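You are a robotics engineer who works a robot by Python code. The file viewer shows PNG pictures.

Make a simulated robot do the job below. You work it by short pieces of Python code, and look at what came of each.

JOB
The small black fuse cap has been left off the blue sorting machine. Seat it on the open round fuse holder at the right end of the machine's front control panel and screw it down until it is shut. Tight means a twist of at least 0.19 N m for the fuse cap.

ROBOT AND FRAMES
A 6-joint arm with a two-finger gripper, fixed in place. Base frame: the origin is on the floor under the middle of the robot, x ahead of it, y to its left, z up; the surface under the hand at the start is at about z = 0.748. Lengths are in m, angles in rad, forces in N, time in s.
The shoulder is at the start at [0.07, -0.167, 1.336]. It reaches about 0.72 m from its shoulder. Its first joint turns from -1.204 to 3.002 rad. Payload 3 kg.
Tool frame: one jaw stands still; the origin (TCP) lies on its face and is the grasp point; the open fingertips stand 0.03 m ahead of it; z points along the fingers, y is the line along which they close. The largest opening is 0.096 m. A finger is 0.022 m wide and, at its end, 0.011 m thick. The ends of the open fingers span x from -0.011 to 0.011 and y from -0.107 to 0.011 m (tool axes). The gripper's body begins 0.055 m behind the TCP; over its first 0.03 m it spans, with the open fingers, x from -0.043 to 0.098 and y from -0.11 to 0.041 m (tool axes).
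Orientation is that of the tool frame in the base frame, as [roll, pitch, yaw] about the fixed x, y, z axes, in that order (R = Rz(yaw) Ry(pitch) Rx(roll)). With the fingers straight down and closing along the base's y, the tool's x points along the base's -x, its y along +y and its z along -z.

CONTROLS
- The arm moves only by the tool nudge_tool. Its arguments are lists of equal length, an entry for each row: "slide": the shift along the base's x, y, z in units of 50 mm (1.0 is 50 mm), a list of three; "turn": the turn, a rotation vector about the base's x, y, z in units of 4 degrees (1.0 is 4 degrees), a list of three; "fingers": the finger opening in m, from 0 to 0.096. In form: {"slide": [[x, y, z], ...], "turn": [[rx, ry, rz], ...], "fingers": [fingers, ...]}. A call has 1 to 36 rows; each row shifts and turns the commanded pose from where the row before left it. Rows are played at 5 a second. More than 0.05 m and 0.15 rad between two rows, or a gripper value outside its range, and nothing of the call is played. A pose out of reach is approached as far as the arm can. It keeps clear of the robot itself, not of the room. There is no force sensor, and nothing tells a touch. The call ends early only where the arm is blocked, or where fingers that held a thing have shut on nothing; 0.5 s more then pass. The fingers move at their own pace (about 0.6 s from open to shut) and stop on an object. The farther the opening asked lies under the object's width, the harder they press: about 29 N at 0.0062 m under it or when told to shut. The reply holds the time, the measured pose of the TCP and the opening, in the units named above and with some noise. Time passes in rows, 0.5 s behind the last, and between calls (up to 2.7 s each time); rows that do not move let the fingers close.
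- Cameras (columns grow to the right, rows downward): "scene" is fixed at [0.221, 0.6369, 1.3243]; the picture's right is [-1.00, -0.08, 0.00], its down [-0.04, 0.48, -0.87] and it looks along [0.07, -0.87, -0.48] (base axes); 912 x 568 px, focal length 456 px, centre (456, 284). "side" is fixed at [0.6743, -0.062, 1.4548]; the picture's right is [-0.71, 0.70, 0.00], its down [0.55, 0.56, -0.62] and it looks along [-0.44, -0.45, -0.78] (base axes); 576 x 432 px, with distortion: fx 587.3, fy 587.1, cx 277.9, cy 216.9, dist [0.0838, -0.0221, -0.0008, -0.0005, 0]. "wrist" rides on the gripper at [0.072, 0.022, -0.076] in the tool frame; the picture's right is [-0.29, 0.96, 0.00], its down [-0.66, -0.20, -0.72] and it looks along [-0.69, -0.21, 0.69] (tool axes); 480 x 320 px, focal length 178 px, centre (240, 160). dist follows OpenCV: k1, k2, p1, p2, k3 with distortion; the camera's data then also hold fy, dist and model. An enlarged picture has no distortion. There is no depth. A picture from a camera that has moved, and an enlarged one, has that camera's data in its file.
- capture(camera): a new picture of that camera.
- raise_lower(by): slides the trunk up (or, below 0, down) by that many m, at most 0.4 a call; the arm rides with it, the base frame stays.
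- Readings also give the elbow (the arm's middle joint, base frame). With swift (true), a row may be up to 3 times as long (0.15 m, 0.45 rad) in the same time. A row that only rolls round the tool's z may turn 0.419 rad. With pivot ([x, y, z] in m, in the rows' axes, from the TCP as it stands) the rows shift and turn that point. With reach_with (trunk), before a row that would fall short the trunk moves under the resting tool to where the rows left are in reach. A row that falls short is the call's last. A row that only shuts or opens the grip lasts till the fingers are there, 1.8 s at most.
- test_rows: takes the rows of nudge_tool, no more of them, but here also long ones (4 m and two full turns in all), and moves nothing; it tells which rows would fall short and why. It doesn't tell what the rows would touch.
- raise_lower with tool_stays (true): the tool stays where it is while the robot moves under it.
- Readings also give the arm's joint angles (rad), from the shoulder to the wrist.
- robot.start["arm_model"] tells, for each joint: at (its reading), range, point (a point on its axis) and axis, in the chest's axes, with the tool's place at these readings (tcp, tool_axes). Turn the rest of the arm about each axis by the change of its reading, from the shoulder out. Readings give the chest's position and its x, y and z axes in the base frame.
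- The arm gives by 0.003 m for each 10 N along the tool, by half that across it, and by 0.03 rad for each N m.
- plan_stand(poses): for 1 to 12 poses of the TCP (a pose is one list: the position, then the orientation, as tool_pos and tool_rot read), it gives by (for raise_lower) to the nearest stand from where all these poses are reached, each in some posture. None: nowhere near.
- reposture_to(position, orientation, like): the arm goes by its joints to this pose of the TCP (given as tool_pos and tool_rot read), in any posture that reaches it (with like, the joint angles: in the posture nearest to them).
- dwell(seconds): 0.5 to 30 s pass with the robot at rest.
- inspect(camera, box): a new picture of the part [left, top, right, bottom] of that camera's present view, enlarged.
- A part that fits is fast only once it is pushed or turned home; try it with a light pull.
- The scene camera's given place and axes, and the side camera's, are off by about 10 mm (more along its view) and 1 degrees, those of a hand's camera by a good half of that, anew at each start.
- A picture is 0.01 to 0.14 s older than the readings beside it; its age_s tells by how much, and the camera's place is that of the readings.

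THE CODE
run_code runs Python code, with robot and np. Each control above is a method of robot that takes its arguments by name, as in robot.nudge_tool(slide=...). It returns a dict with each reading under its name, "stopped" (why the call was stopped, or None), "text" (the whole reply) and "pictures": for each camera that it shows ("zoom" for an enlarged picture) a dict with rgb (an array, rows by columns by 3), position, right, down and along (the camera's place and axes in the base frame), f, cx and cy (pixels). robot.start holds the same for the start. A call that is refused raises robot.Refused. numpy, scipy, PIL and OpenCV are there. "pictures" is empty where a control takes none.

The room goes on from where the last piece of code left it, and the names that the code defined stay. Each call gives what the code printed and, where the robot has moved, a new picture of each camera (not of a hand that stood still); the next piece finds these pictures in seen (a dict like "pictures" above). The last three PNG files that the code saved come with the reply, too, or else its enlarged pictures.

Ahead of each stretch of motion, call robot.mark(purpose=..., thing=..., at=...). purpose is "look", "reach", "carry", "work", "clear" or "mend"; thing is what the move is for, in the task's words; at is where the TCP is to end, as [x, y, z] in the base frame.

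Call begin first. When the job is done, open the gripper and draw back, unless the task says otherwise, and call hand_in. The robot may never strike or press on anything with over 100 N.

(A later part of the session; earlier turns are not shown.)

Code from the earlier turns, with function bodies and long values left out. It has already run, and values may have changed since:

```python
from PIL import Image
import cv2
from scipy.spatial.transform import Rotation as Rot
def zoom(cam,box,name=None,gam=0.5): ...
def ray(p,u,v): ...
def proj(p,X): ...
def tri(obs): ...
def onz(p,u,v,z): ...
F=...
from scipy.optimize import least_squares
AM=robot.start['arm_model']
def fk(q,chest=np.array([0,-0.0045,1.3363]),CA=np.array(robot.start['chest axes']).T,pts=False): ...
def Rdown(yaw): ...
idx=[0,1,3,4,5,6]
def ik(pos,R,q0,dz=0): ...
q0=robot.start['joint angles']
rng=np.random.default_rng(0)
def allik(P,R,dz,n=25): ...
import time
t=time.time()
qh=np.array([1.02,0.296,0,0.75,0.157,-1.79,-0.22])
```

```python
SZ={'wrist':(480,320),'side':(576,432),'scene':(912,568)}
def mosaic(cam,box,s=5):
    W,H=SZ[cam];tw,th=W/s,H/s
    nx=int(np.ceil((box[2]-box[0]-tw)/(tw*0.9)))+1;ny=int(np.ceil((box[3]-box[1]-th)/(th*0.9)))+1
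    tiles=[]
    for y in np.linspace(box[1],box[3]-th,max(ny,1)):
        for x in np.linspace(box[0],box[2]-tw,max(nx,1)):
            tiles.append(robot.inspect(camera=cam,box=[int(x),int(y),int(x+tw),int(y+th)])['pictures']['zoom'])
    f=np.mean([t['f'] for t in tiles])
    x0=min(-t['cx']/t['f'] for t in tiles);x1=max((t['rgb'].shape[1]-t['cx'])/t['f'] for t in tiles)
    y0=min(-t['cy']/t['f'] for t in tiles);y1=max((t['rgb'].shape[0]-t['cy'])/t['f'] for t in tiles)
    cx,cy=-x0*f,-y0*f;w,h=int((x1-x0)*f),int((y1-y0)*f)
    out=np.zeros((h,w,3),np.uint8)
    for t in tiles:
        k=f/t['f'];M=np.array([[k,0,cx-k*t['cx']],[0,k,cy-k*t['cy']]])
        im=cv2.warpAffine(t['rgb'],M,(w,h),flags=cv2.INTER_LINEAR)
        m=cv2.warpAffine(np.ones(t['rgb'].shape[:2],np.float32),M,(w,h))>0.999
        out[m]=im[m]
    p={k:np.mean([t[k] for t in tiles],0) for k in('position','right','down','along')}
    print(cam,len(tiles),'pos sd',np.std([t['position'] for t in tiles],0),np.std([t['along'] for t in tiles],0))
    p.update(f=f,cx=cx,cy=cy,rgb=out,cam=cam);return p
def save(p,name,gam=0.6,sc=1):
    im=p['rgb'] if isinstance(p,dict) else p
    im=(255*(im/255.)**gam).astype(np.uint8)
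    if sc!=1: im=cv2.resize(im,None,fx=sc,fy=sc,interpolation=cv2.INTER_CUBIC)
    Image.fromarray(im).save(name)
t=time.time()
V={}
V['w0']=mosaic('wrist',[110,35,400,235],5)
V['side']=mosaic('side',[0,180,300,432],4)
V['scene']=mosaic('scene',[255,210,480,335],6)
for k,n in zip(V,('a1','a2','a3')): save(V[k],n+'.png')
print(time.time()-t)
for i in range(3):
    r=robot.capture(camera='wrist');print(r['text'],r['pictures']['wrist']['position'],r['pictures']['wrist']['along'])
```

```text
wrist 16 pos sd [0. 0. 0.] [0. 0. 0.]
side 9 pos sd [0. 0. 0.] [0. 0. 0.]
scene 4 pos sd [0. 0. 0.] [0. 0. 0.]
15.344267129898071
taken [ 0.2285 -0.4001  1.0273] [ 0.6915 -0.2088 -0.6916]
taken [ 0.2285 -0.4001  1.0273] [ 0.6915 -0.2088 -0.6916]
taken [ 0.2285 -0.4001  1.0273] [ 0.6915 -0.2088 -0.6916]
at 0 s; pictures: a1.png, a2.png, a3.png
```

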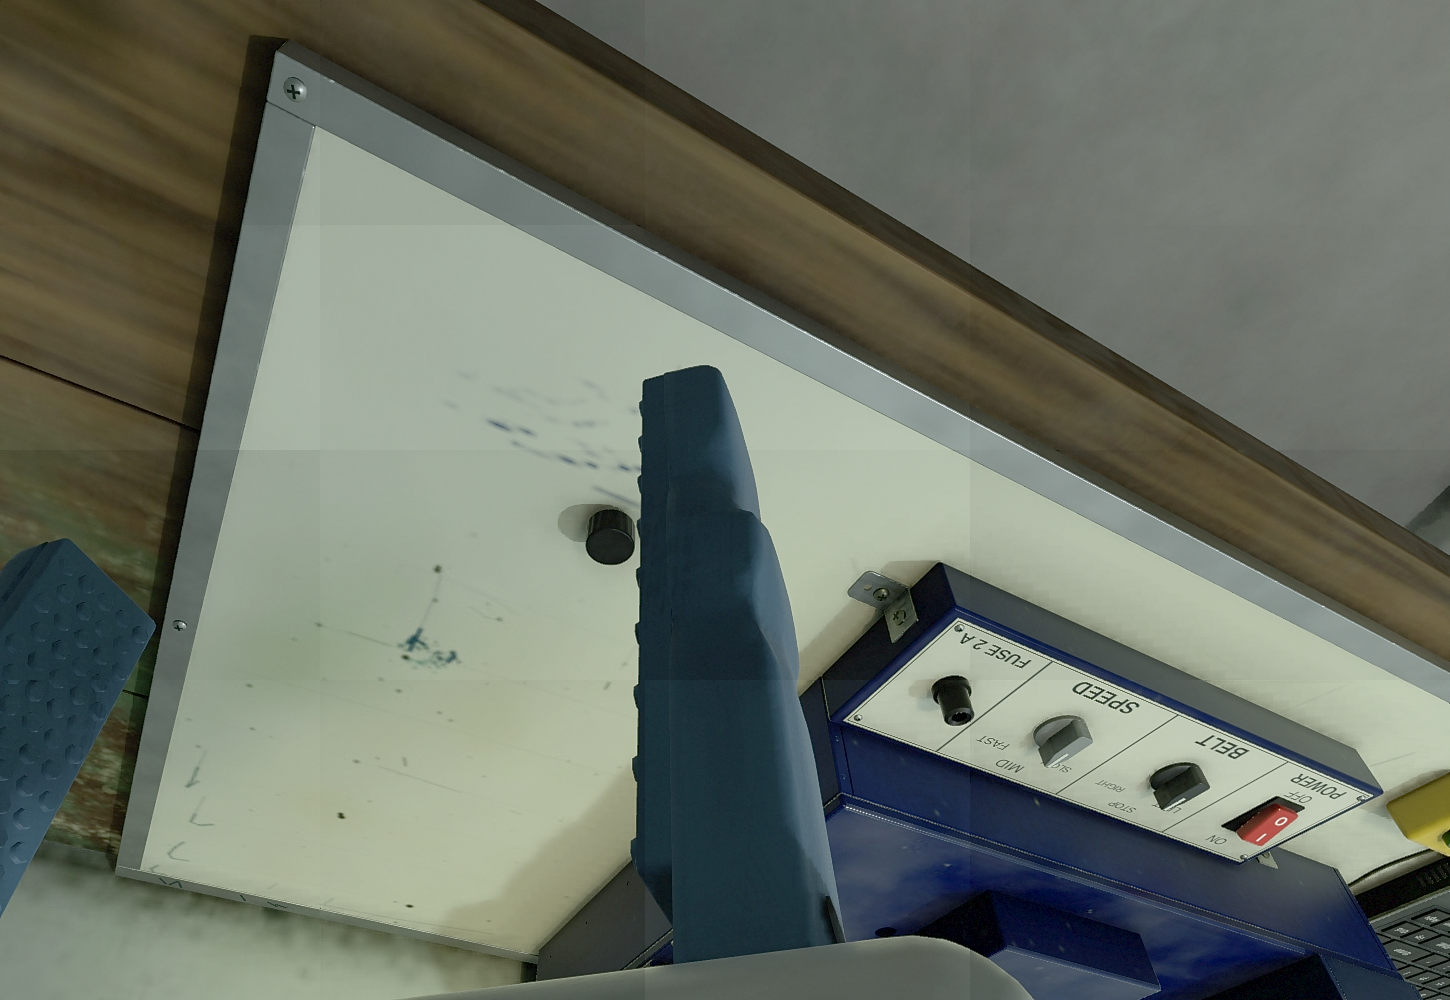

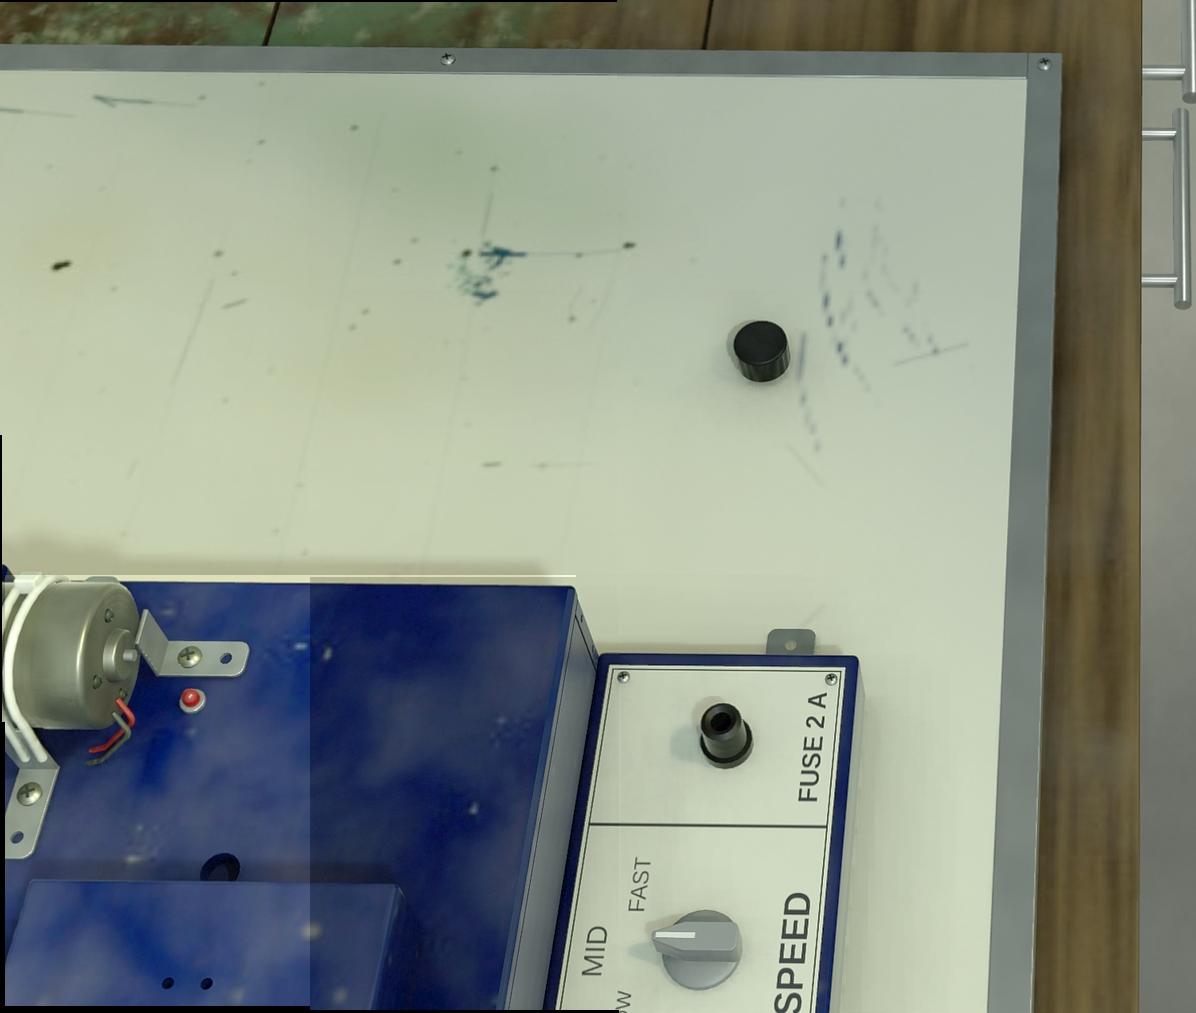

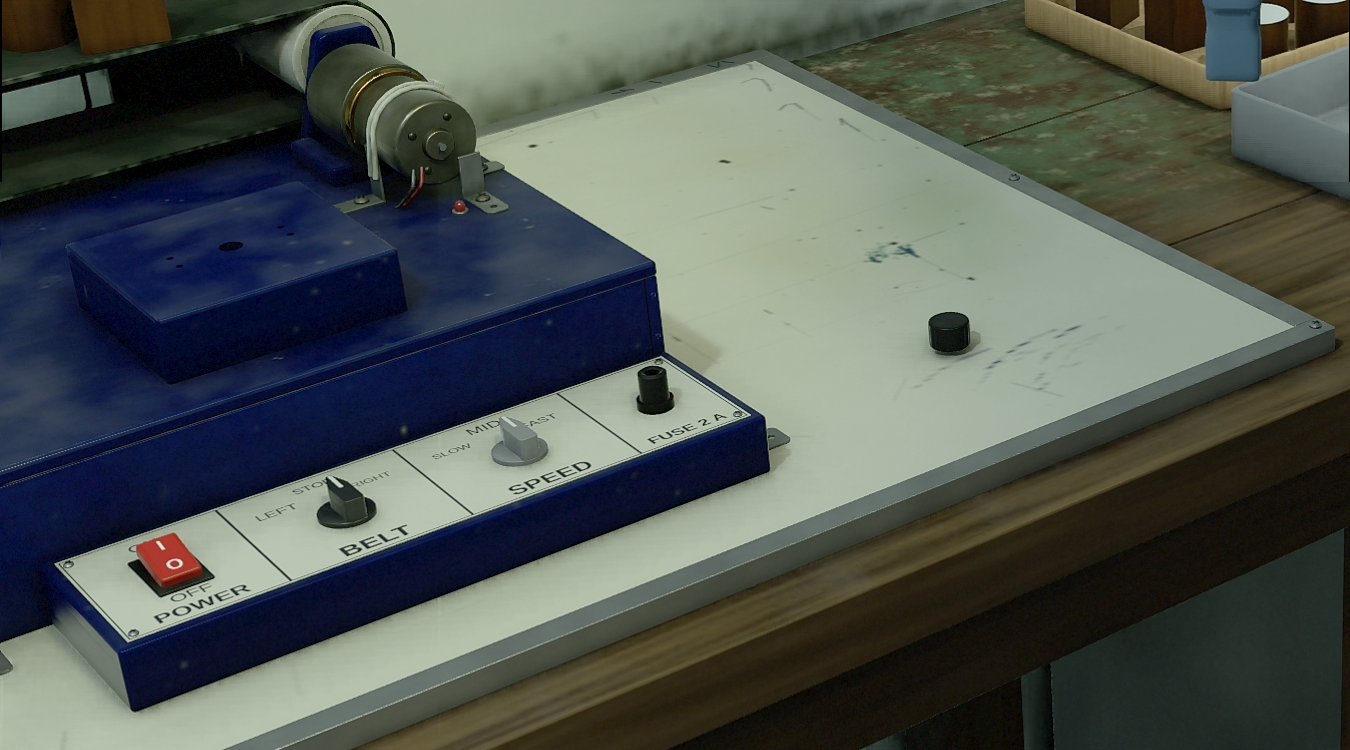

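```python
def ease(n,a=0.25):
    # trapezoid speed profile, returns n fractions that sum to 1
    t=(np.arange(n)+.5)/n;v=np.minimum(1,np.minimum(t,1-t)/a);return v/v.sum()
U=np.radians(4)
def rows_line(dp,drot,n,f0,f1=None,a=0.25):
    w=ease(n,a);f1=f0 if f1 is None else f1
    return dict(slide=[list(map(float,np.array(dp)*k/0.05)) for k in w],turn=[list(map(float,np.array(drot)*k/U)) for k in w],fingers=[float(f0+(f1-f0)*c) for c in np.minimum(np.cumsum(w),1)])
P0=np.array(robot.start['tool_pos'])
P1=np.array([0.427,-0.4885,0.9514])
rw=rows_line(P1-P0,[0,0,np.radians(140)],21,0.0959,0.036,a=0.2)
print(np.abs(rw['turn']).max()*U)
print(robot.test_rows(**rw)['text'])
print(ik(P1,Rdown(np.radians(320)),[0.68,0.56,0,0.67,0.43,-1.45,-2.8],0))
```

```text
0.14536169974117075
every row is in reach
(array([ 0.6252,  0.6148,  0.    ,  0.7909,  0.4873, -1.5211, -2.8616]), np.float64(7.183701587863459e-11))
at 0 s; pictures: scene, wrist, side
```

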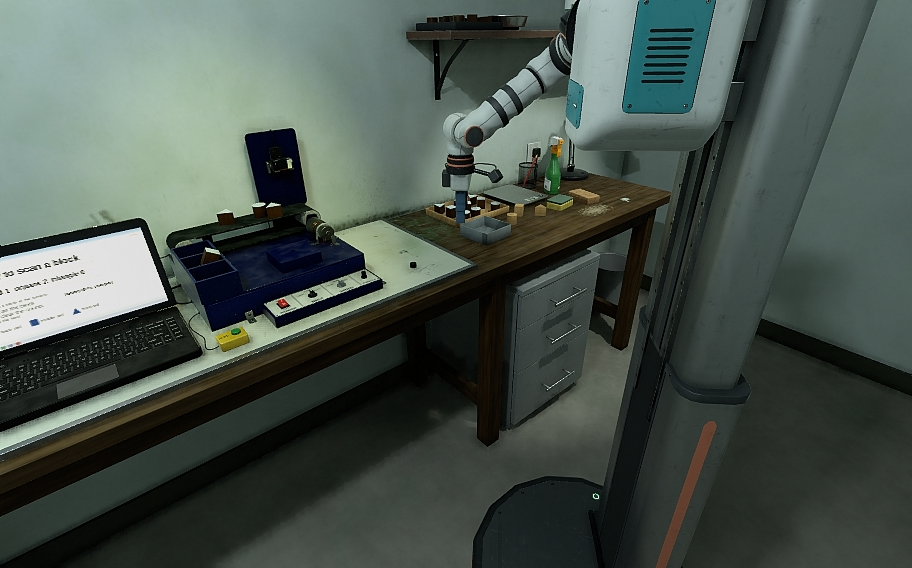

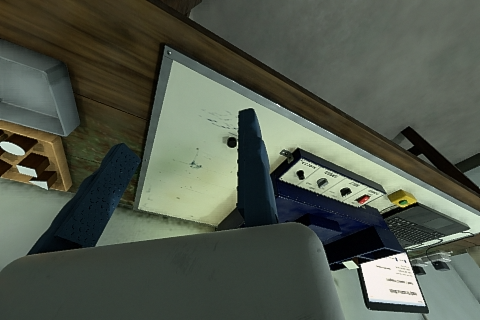

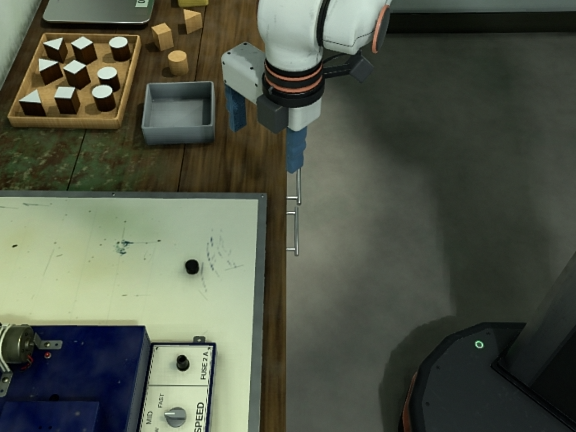

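```python
G={}
G['s0']=zoom('side',[215,80,325,180]); G['c0']=zoom('scene',[420,180,520,235])
LOG=[robot.start]
robot.mark(purpose='reach',thing='fuse cap',at=[0.430,-0.486,0.793])
r=robot.nudge_tool(**rw);LOG.append(r);print(r['text'])
print(fk(r['joint angles'],np.array(r['chest position']),np.array(r['chest axes']).T))
```

```text
None 4.38 times; it has an f, cx and cy of its own (435, 576, 3) 2571.8 322.2 596.5
None 9.12 times; it has an f, cx and cy of its own (568, 912, 3) 4162.0 328.3 981.7
time: 4.8
tool_pos: [0.4281, -0.4883, 0.9518]
tool_rot: [-3.138, 0.002, -0.702]
gripper_width: 0.0368
joint angles: [0.621, 0.614, 0.0, 0.808, 0.489, -1.532, -2.85]
elbow: [0.2177, -0.3178, 1.1769]
joints allow a turn about the tool's z of: [5.76, 0.0]
trunk travel left (down, up): [-0.913, 0.027]
chest position: [0.0015, -0.0041, 1.3354]
chest axes: [[1.0, 0.0, -0.0008], [0.0, 1.0, 0.0025], [0.0008, -0.0025, 1.0]]
(array([ 0.4294, -0.4864,  0.9524]), array([[ 0.7638, -0.6454, -0.0004],
       [-0.6454, -0.7638,  0.0005],
       [-0.0006, -0.0002, -1.    ]]))
at 5 s; pictures: scene, wrist, side, 060_zoom.png, 061_zoom.png
```

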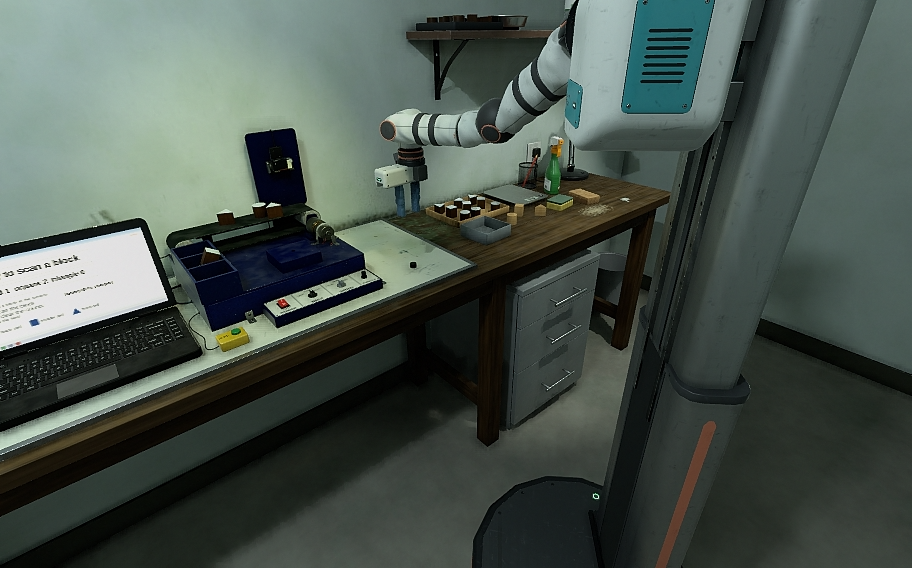

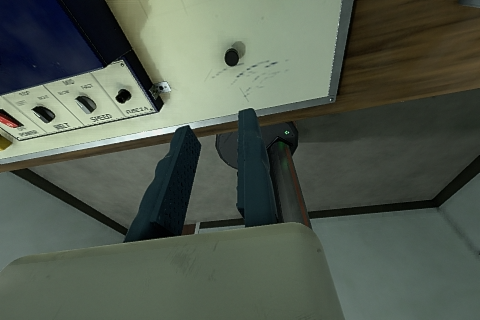

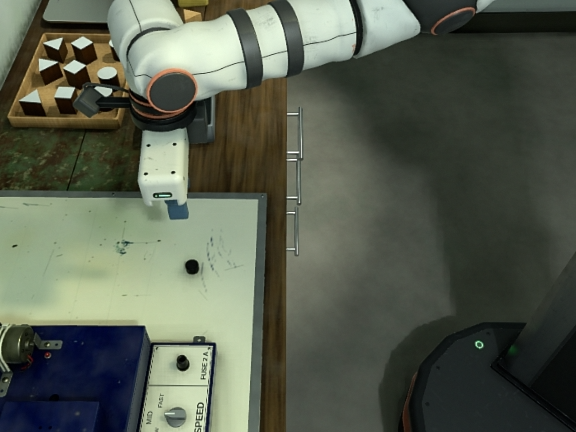

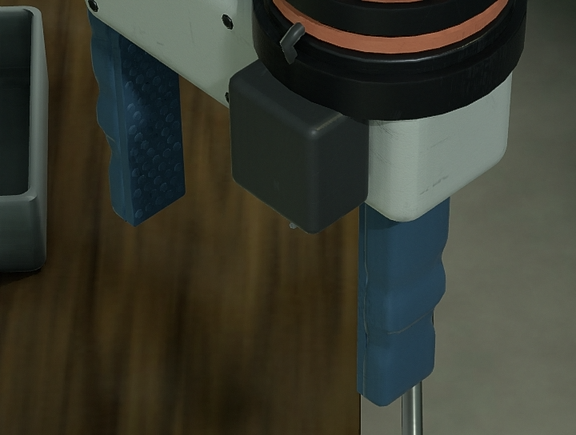

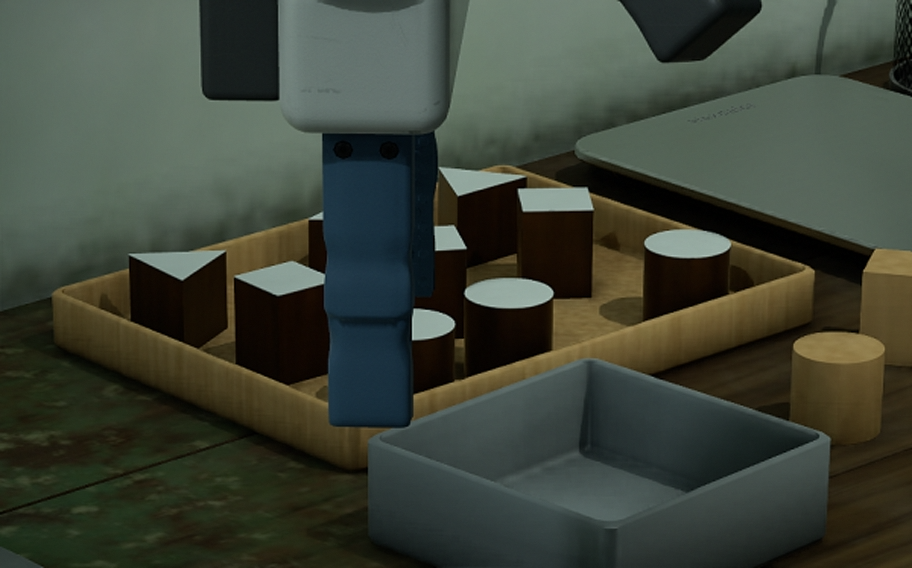

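```python
V['w1']=mosaic('wrist',[0,0,360,160],5);save(V['w1'],'a1.png')
G['s1']=zoom('side',[120,160,220,235]); G['c1']=zoom('scene',[360,165,460,225])
r=robot.raise_lower(by=-0.12,tool_stays=True);LOG.append(r);print(r['text'])
if not r['stopped'] and r['tool_pos'][2]>0.946:
    r=robot.raise_lower(by=-0.125);LOG.append(r);print(r['text'])
```

```text
wrist 15 pos sd [0. 0. 0.] [0. 0. 0.]
None 5.81 times; it has an f, cx and cy of its own (435, 576, 3) 3412.2 911.7 330.1
None 9.12 times; it has an f, cx and cy of its own (568, 912, 3) 4162.0 875.5 1095.7
time: 7.2
tool_pos: [0.428, -0.4899, 0.9513]
tool_rot: [-3.139, 0.003, -0.694]
gripper_width: 0.0368
joint angles: [0.616, 0.77, 0.0, 1.211, 0.648, -1.913, -2.709]
elbow: [0.2009, -0.352, 1.0755]
trunk travel left (down, up): [-0.793, 0.147]
chest position: [0.0008, -0.003, 1.2151]
chest axes: [[1.0, 0.0, -0.0008], [0.0, 1.0, 0.0027], [0.0008, -0.0027, 1.0]]
time: 9.2
tool_pos: [0.4273, -0.4879, 0.8279]
tool_rot: [-3.139, 0.003, -0.694]
gripper_width: 0.0368
joint angles: [0.616, 0.77, 0.0, 1.213, 0.648, -1.915, -2.709]
elbow: [0.2005, -0.3489, 0.9513]
trunk travel left (down, up): [-0.668, 0.272]
chest position: [0.0002, -0.003, 1.0899]
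chest axes: [[1.0, 0.0, -0.0006], [0.0, 1.0, 0.0025], [0.0006, -0.0025, 1.0]]
at 9 s; pictures: scene, wrist, side, a1.png
```

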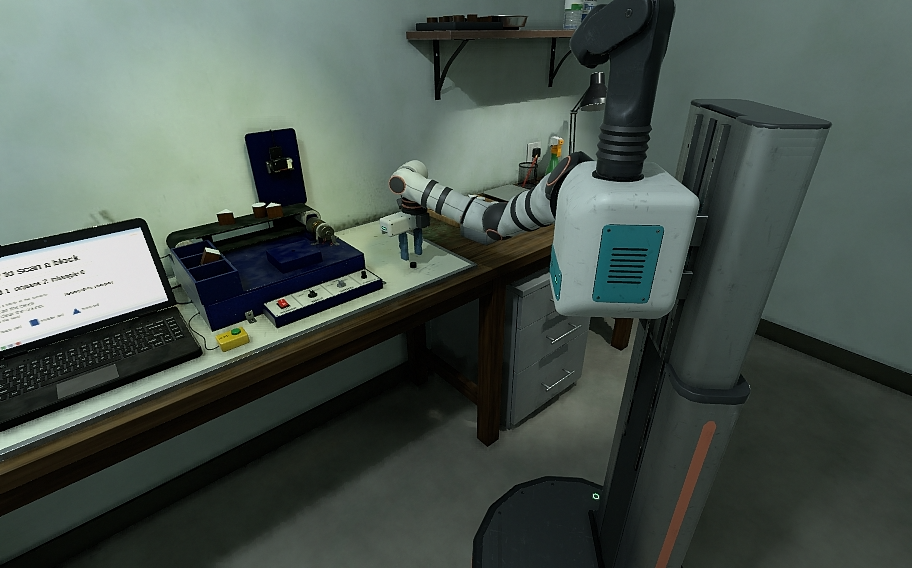

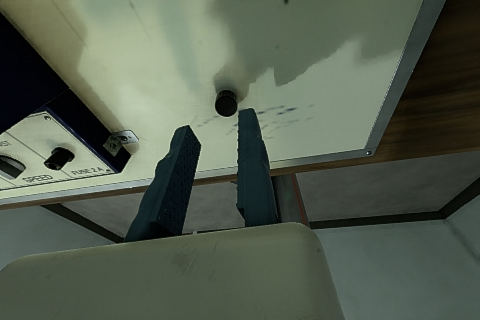

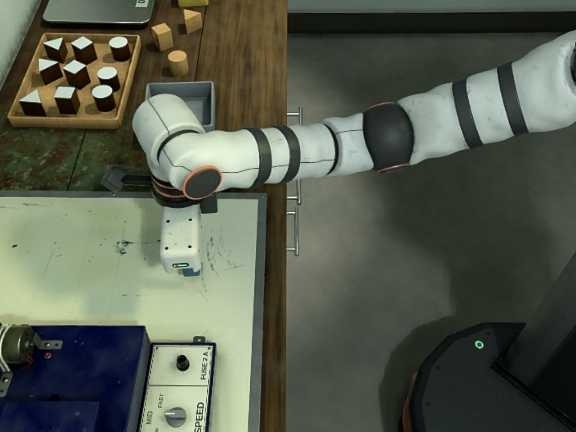

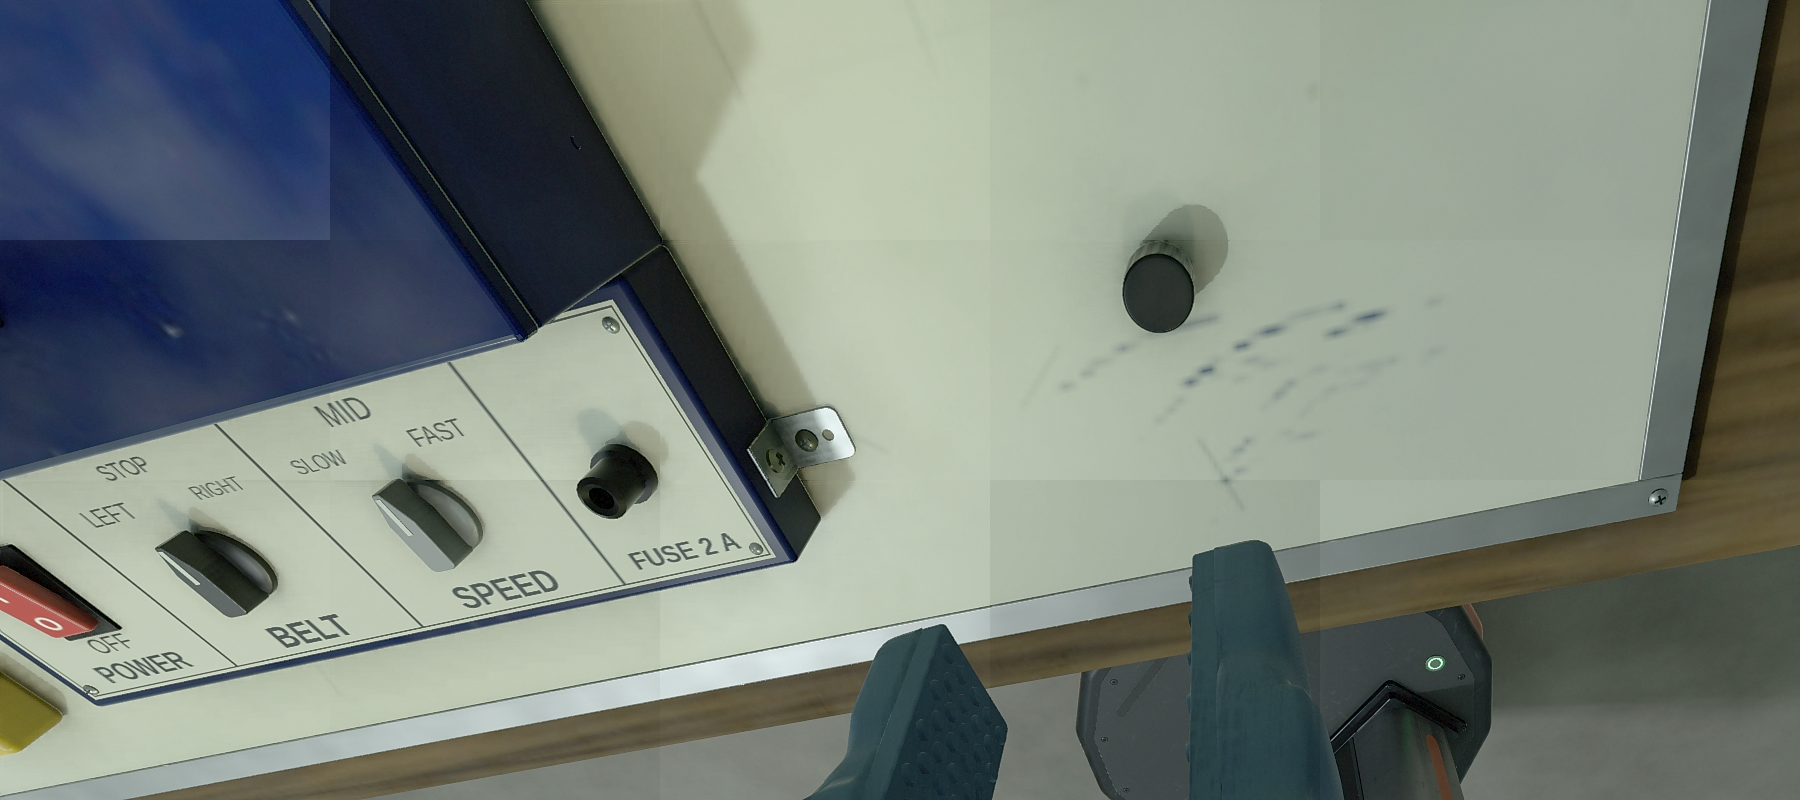

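```python
V['w2']=mosaic('wrist',[0,0,400,200],5);save(V['w2'],'a1.png')
G['s2']=zoom('side',[140,225,230,293],'a2.png',0.7); G['c2']=zoom('scene',[365,220,455,276],'a3.png',0.6)
for k,l in(('w0',LOG[0]),('w1',LOG[1]),('w2',LOG[3])):
    R=Rot.from_euler('xyz',l['tool_rot']).as_matrix();p=V[k]
    print(k,R.T@(p['position']-l['tool_pos']),R.T@p['right'],R.T@p['down'],R.T@p['along'],p['f'],p['cx'],p['cy'])
print(seen['wrist']['position'],V['w2']['position'])
```

```text
wrist 20 pos sd [0. 0. 0.] [0. 0. 0.]
a2.png 6.41 times; it has an f, cx and cy of its own (435, 576, 3) 3763.2 880.7 -51.9
a3.png 10.13 times; it has an f, cx and cy of its own (568, 912, 3) 4624.4 922.1 648.8
w0 [ 0.0717  0.0212 -0.0759] [-0.2914  0.9566 -0.0004] [-0.6616 -0.2018 -0.7222] [-0.6909 -0.2102  0.6917] 888.2 650.0 625.0
w1 [ 0.0734  0.0202 -0.0749] [-0.2929  0.9562 -0.0022] [-0.6598 -0.2037 -0.7233] [-0.692  -0.2104  0.6905] 888.2000000000003 1200.0000000000005 800.0000000000002
w2 [ 0.0725  0.0215 -0.0765] [-0.2939  0.9558 -0.0007] [-0.6602 -0.2036 -0.7229] [-0.6912 -0.2121  0.6909] 888.2000000000002 1200.0000000000002 800.0000000000001
[ 0.4693 -0.5511  0.9041] [ 0.4693 -0.5511  0.9041]
at 9 s; pictures: a1.png, a2.png, a3.png
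```

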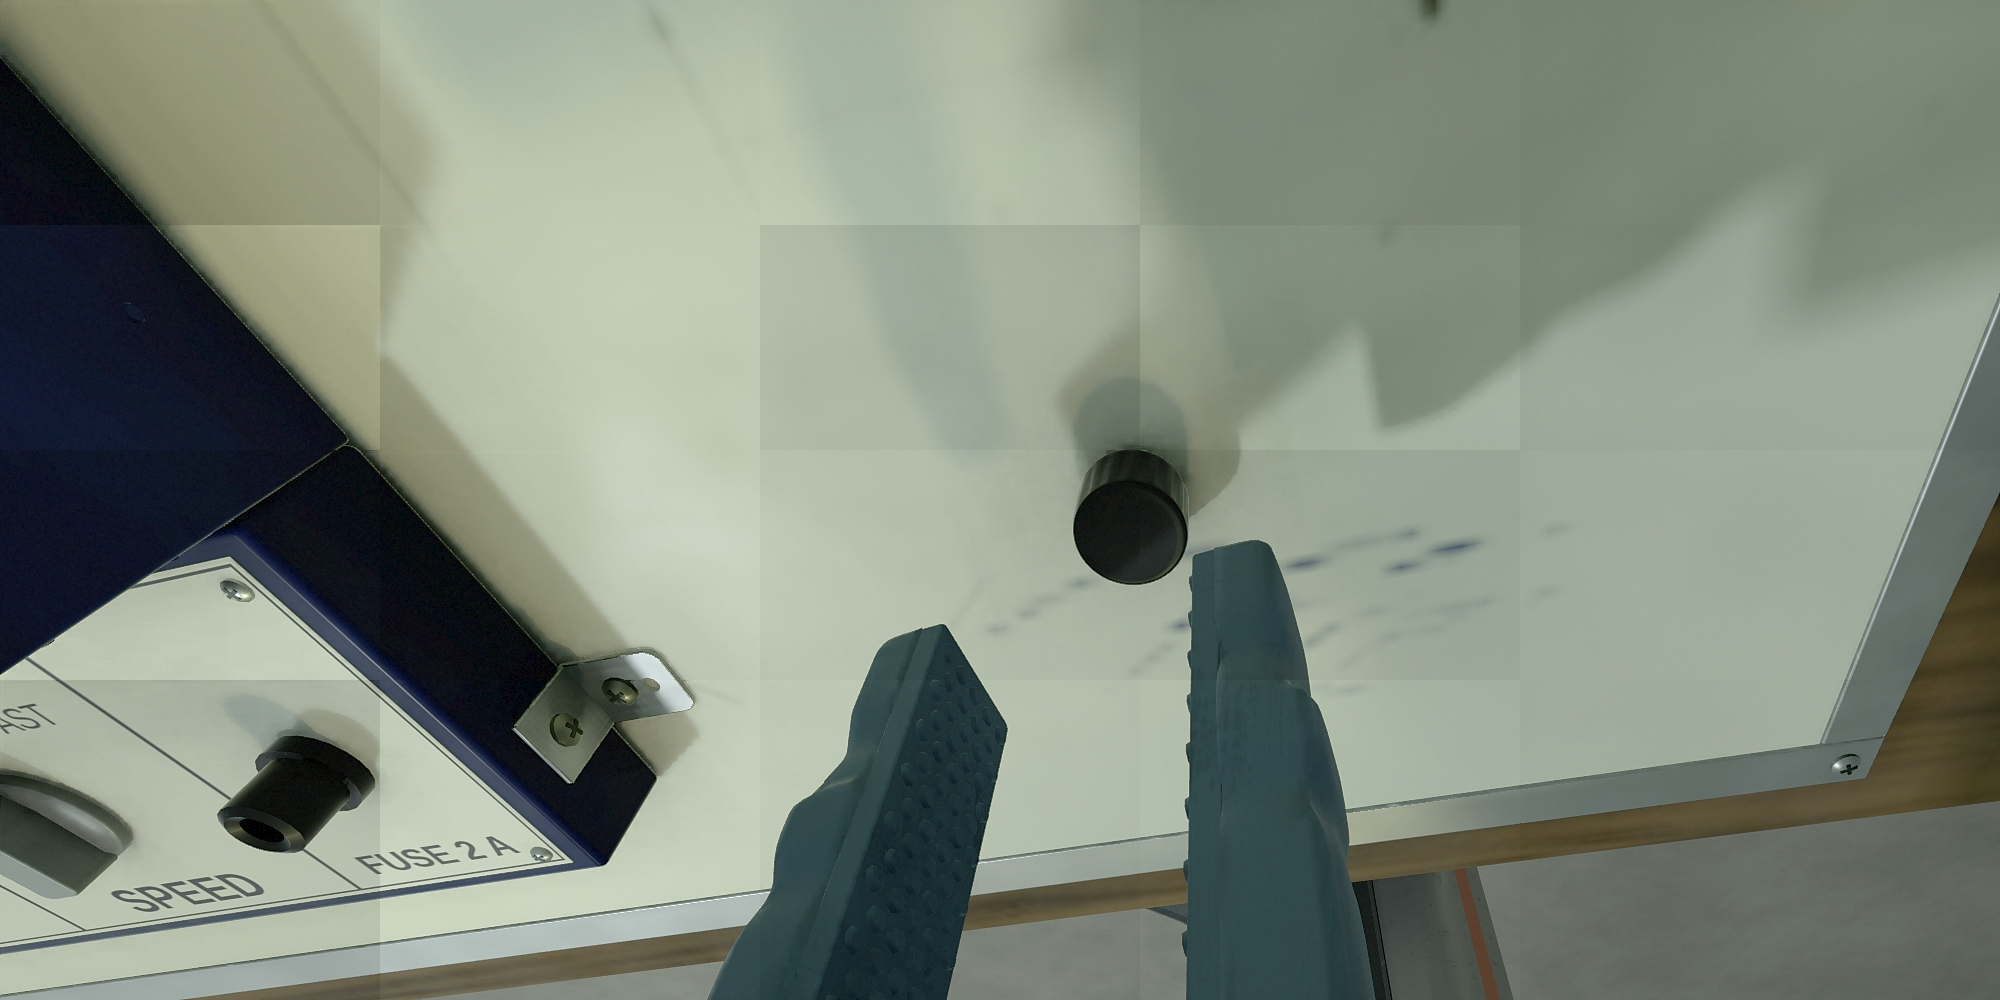

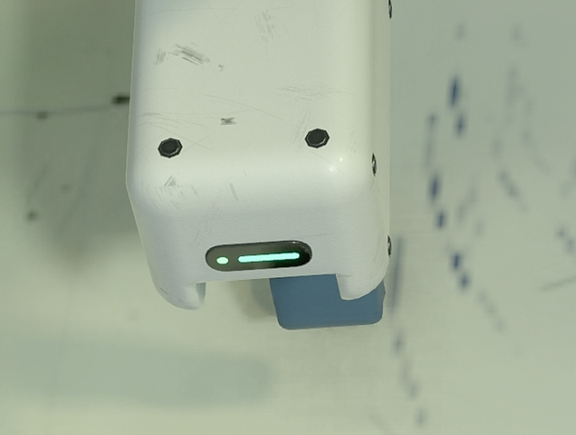

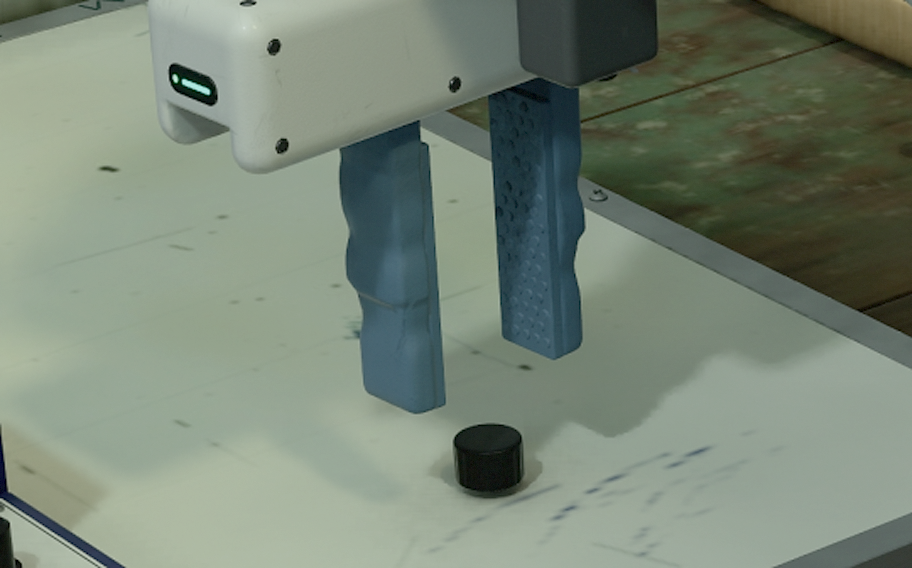

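```python
def conv(p,q,u,v): # pixel of zoom p -> pixel of mosaic q (same camera place)
    return ((u-p['cx'])/p['f']*q['f']+q['cx'],(v-p['cy'])/p['f']*q['f']+q['cy'])
OB={}
for k,o in F.items():
    OB[k]={n:conv(oo[0],V[n],oo[1],oo[2]) for n,oo in zip(('side','scene','w0'),o)}
OB['cap'].update(w1=(1158,293),w2=(1130,532));OB['hol'].update(w1=(599,497),w2=(261,829))
OB['scr_back'].update(w1=(611,325),w2=(236,590));OB['scr_front'].update(w1=(755,548),w2=(541,854));OB['ln_front'].update(w1=(625,584),w2=(361,888))
OB['cs']=dict(w0=(294,89),side=(1045,63),scene=(1316,324),w1=(1658,497),w2=(1846,766))
OB['ic']=dict(w0=(315,126),side=(1027,80),scene=(1291,327),w1=(1640,479),w2=(1821,743))
OB['ms']=dict(w0=(180,625),side=(447,59),scene=(1014,177))
OB['mA']=dict(w0=(437,569),side=(629,245),scene=(970,279))
OB['mB']=dict(w0=(405,657),side=(466,253),scene=(893,243))
OB['mC']=dict(w0=(341,816),side=(61,265),scene=(724,161))
OB['mD']=dict(w0=(409,906),scene=(532,146))
OB['mE']=dict(w0=(496,425),side=(839,241),scene=(1072,328),w1=(1370,317),w2=(1455,547))
OB['ln2f']=dict(w0=(1178,716),scene=(473,513),w1=(423,627),w2=(84,930))
OB['ln3f']=dict(w0=(1287,763),scene=(290,579),w1=(238,666))
def Rc(p):
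    M=np.stack([p['right'],p['down'],p['along']],1);u,_,vt=np.linalg.svd(M);return u@vt
# nominal mount
Rm=Rc(dict(right=np.array([-0.2927,0.9562,-0.0]),down=np.array([-0.6605,-0.2022,-0.7228]),along=np.array([-0.6914,-0.2113,0.691])));tm=np.array([0.072,0.022,-0.076])
def toolpose(p):
    R=Rc(p)@Rm.T;return p['position']-R@tm,R
for k in('w0','w1','w2'):
    t_,R_=toolpose(V[k]);print(k,t_,Rot.from_matrix(R_).as_euler('xyz'))
def corr(p,e,e2=None):
    R=Rc(p);pos=p['position']+R@e[:3];R=R@Rot.from_rotvec(e[3:]).as_matrix()
    if e2 is not None: pos=pos+e2[:3];R=Rot.from_rotvec(e2[3:]).as_matrix()@R
    q=dict(p);q.update(position=pos,right=R[:,0],down=R[:,1],along=R[:,2]);return q
def BA(OB,views,planes={},sig=1.0,s2=(0.0003,0.001),extra=None,verbose=True):
    names=list(OB);wv=[v for v in views if v[0]=='w']
    X0=np.array([tri([(V[v],*uv) for v,uv in OB[n].items() if v in views])[0] for n in names])
    ob={v:([i for i,n in enumerate(names) if v in OB[n]],np.array([OB[n][v] for n in names if v in OB[n]])) for v in views}
    pl=[[i for i,n in enumerate(names) if n.startswith(pre)] for pre in planes]
    nc=18+6*len(wv)
    def cams(x):
        C={'side':corr(V['side'],x[6:12]),'scene':corr(V['scene'],x[12:18])}
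        for j,v in enumerate(wv): C[v]=corr(V[v],x[:6],x[18+6*j:24+6*j])
        return C
    def f(x):
        C=cams(x);X=x[nc:].reshape(-1,3)
        r=[((proj(C[v],X[ob[v][0]])-0.5-ob[v][1])/sig).ravel() for v in views]
        r+=[x[:3]/0.004,x[3:6]/0.007,x[6:9]/0.008,x[9:12]/0.012,x[12:15]/0.008,x[15:18]/0.012]
        for j in range(len(wv)): r+=[x[18+6*j:21+6*j]/s2[0],x[21+6*j:24+6*j]/s2[1]]
        for ii in pl: r.append((X[ii,2]-X[ii,2].mean())/0.0001)
        if extra: r.append(extra(x))
        return np.concatenate(r)
    s=least_squares(f,np.r_[np.zeros(nc),X0.ravel()],x_scale=0.001,loss='soft_l1',f_scale=2)
    x=s.x;C=cams(x);X=dict(zip(names,x[nc:].reshape(-1,3)))
    sd=np.sqrt(np.diag(np.linalg.inv(s.jac.T@s.jac)))
    if verbose:
        print(x[:nc].reshape(-1,6));print('sd',sd[:6],sd[nc:nc+6])
        for v in views: print(v,len(ob[v][0]),np.sqrt(((proj(C[v],x[nc:].reshape(-1,3)[ob[v][0]])-0.5-ob[v][1])**2).mean()))
    return x,C,X
x,C,X=BA(OB,['side','scene','w0','w1','w2'],planes=[('mA','mB','mC','mD','mE'),'ln'],sig=1.5)
for k in X: print(k,X[k])
# finger check
t_,R_=toolpose(V['w2'])
for pt,uv in(([0.011,-0.0368,0.03],(945,625)),([-0.011,-0.0368,0.03],(1007,727)),([0.011,0,0.03],(1193,553))):
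    print(proj(V['w2'],t_+R_@pt),proj(corr(V['w2'],x[:6]),t_+R_@pt),uv)
t_,R_=toolpose(V['w0'])
for pt,uv in(([0.011,-0.0959,0.03],(67,538)),([-0.011,-0.0959,0.03],(156,627))):
    print(proj(V['w0'],t_+R_@pt),proj(corr(V['w0'],x[:6]),t_+R_@pt),uv)
```

```text
w0 [ 0.3005 -0.4218  0.9512] [ 3.1384  0.     -3.141 ]
w1 [ 0.4302 -0.4878  0.9508] [-3.1399  0.0031 -0.7023]
w2 [ 0.428  -0.4878  0.8284] [-3.1396  0.0032 -0.6954]
[[-0.0001  0.0009  0.0011  0.0029 -0.0016 -0.0024]
 [-0.0016  0.0023 -0.0049  0.007  -0.0024 -0.0038]
 [-0.0032  0.0011  0.0021  0.0068 -0.0074  0.006 ]
 [-0.     -0.     -0.0001 -0.0002  0.0003  0.0004]
 [-0.0004 -0.0001  0.0001 -0.0002  0.0011 -0.0005]
 [ 0.0004  0.0002 -0.      0.0002 -0.0007  0.0002]]
sd [0.0008 0.0026 0.0024 0.0023 0.0036 0.0032] [0.0005 0.0005 0.0036 0.0008 0.0009 0.0036]
side 13 0.41600119146384684
scene 16 0.7685481241729754
w0 16 0.6429898196832484
w1 10 0.9009278161927052
w2 9 0.531752107207471
cap [ 0.438  -0.4801  0.7718]
hol [ 0.543  -0.3634  0.8017]
scr_back [ 0.5521 -0.4032  0.7863]
scr_front [ 0.5065 -0.3577  0.7863]
ln_back [ 0.5877 -0.3717  0.786 ]
ln_front [ 0.538  -0.3224  0.786 ]
cs [ 0.2708 -0.5123  0.7594]
ic [ 0.2806 -0.5127  0.7579]
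ms [ 0.4366 -0.6771  0.7595]
mA [ 0.4403 -0.5555  0.7582]
mB [ 0.4853 -0.5942  0.7583]
mC [ 0.5945 -0.6928  0.7583]
mD [ 0.704  -0.7082  0.7583]
mE [ 0.3837 -0.5033  0.7583]
ln2f [ 0.5915 -0.2688  0.786 ]
ln3f [ 0.6444 -0.2156  0.786 ]
[933.2855 630.2483] [933.7496 624.2321] (945, 625)
[1001.6053  738.5379] [1002.3495  734.2659] (1007, 727)
[1176.3179  564.1805] [1178.8629  557.6364] (1193, 553)
[ 49.3754 545.9656] [ 47.6063 540.5599] (67, 538)
[144.8617 636.6884] [143.5975 632.7041] (156, 627)
at 9 s; pictures: none, as the robot has not moved
```

```python
def crop(p,u,v,r=60,s=4,gam=0.55):
    im=cv2.getRectSubPix(p['rgb'],(2*r+1,2*r+1),(float(u),float(v)))
    im=cv2.resize((255*(im/255.)**gam).astype(np.uint8),None,fx=s,fy=s,interpolation=cv2.INTER_CUBIC)
    c=im.shape[0]//2;cv2.drawMarker(im,(c,c),(255,0,0),cv2.MARKER_CROSS,9,1);return im
# average the camera's pose with the reading of the same rest
def setpose(k,logs):
    t_,R_=toolpose(V[k]) if 'raw' not in V[k] else V[k]['raw'];V[k]['raw']=(t_,R_)
    ts=[t_]+[np.array(l['tool_pos']) for l in logs];Rs=Rot.from_matrix([R_]+[Rot.from_euler('xyz',l['tool_rot']).as_matrix() for l in logs]).mean().as_matrix()
    t_=np.mean(ts,0);M=Rs@Rm
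    V[k].update(position=t_+Rs@tm,right=M[:,0],down=M[:,1],along=M[:,2])
setpose('w0',[LOG[0]]);setpose('w1',[LOG[1]]);setpose('w2',[LOG[3]])
FO=[(V['w2'],'w2','wrist',(1,'m',0.0368),(945,625)),(V['w2'],'w2','wrist',(-1,'m',0.0368),(1007,727)),(V['w2'],'w2','wrist',(1,'f',0),(1193,553)),
(V['w0'],'w0','wrist',(1,'m',0.0959),(67,538)),(V['w0'],'w0','wrist',(-1,'m',0.0959),(156,627)),
(G['s0'],'w0','side',(-1,'m',0.0959),(136,226)),(G['s0'],'w0','side',(1,'m',0.0959),(185,193)),(G['s0'],'w0','side',(-1,'f',0),(358,393)),
(G['c2'],'w2','scene',(1,'f',0),(502,339)),(G['c2'],'w2','scene',(-1,'f',0),(554,359)),(G['c2'],'w2','scene',(-1,'m',0.0368),(445,404))]
ims=[crop(o[0],*o[4],r=30,s=5) for o in FO]+[np.zeros((305,305,3),np.uint8)]
Image.fromarray(np.vstack([np.hstack(ims[i:i+4]) for i in(0,4,8)])).save('a1.png')
save(G['c1'],'a2.png')
```

```text
at 9 s; pictures: a1.png, a2.png
```

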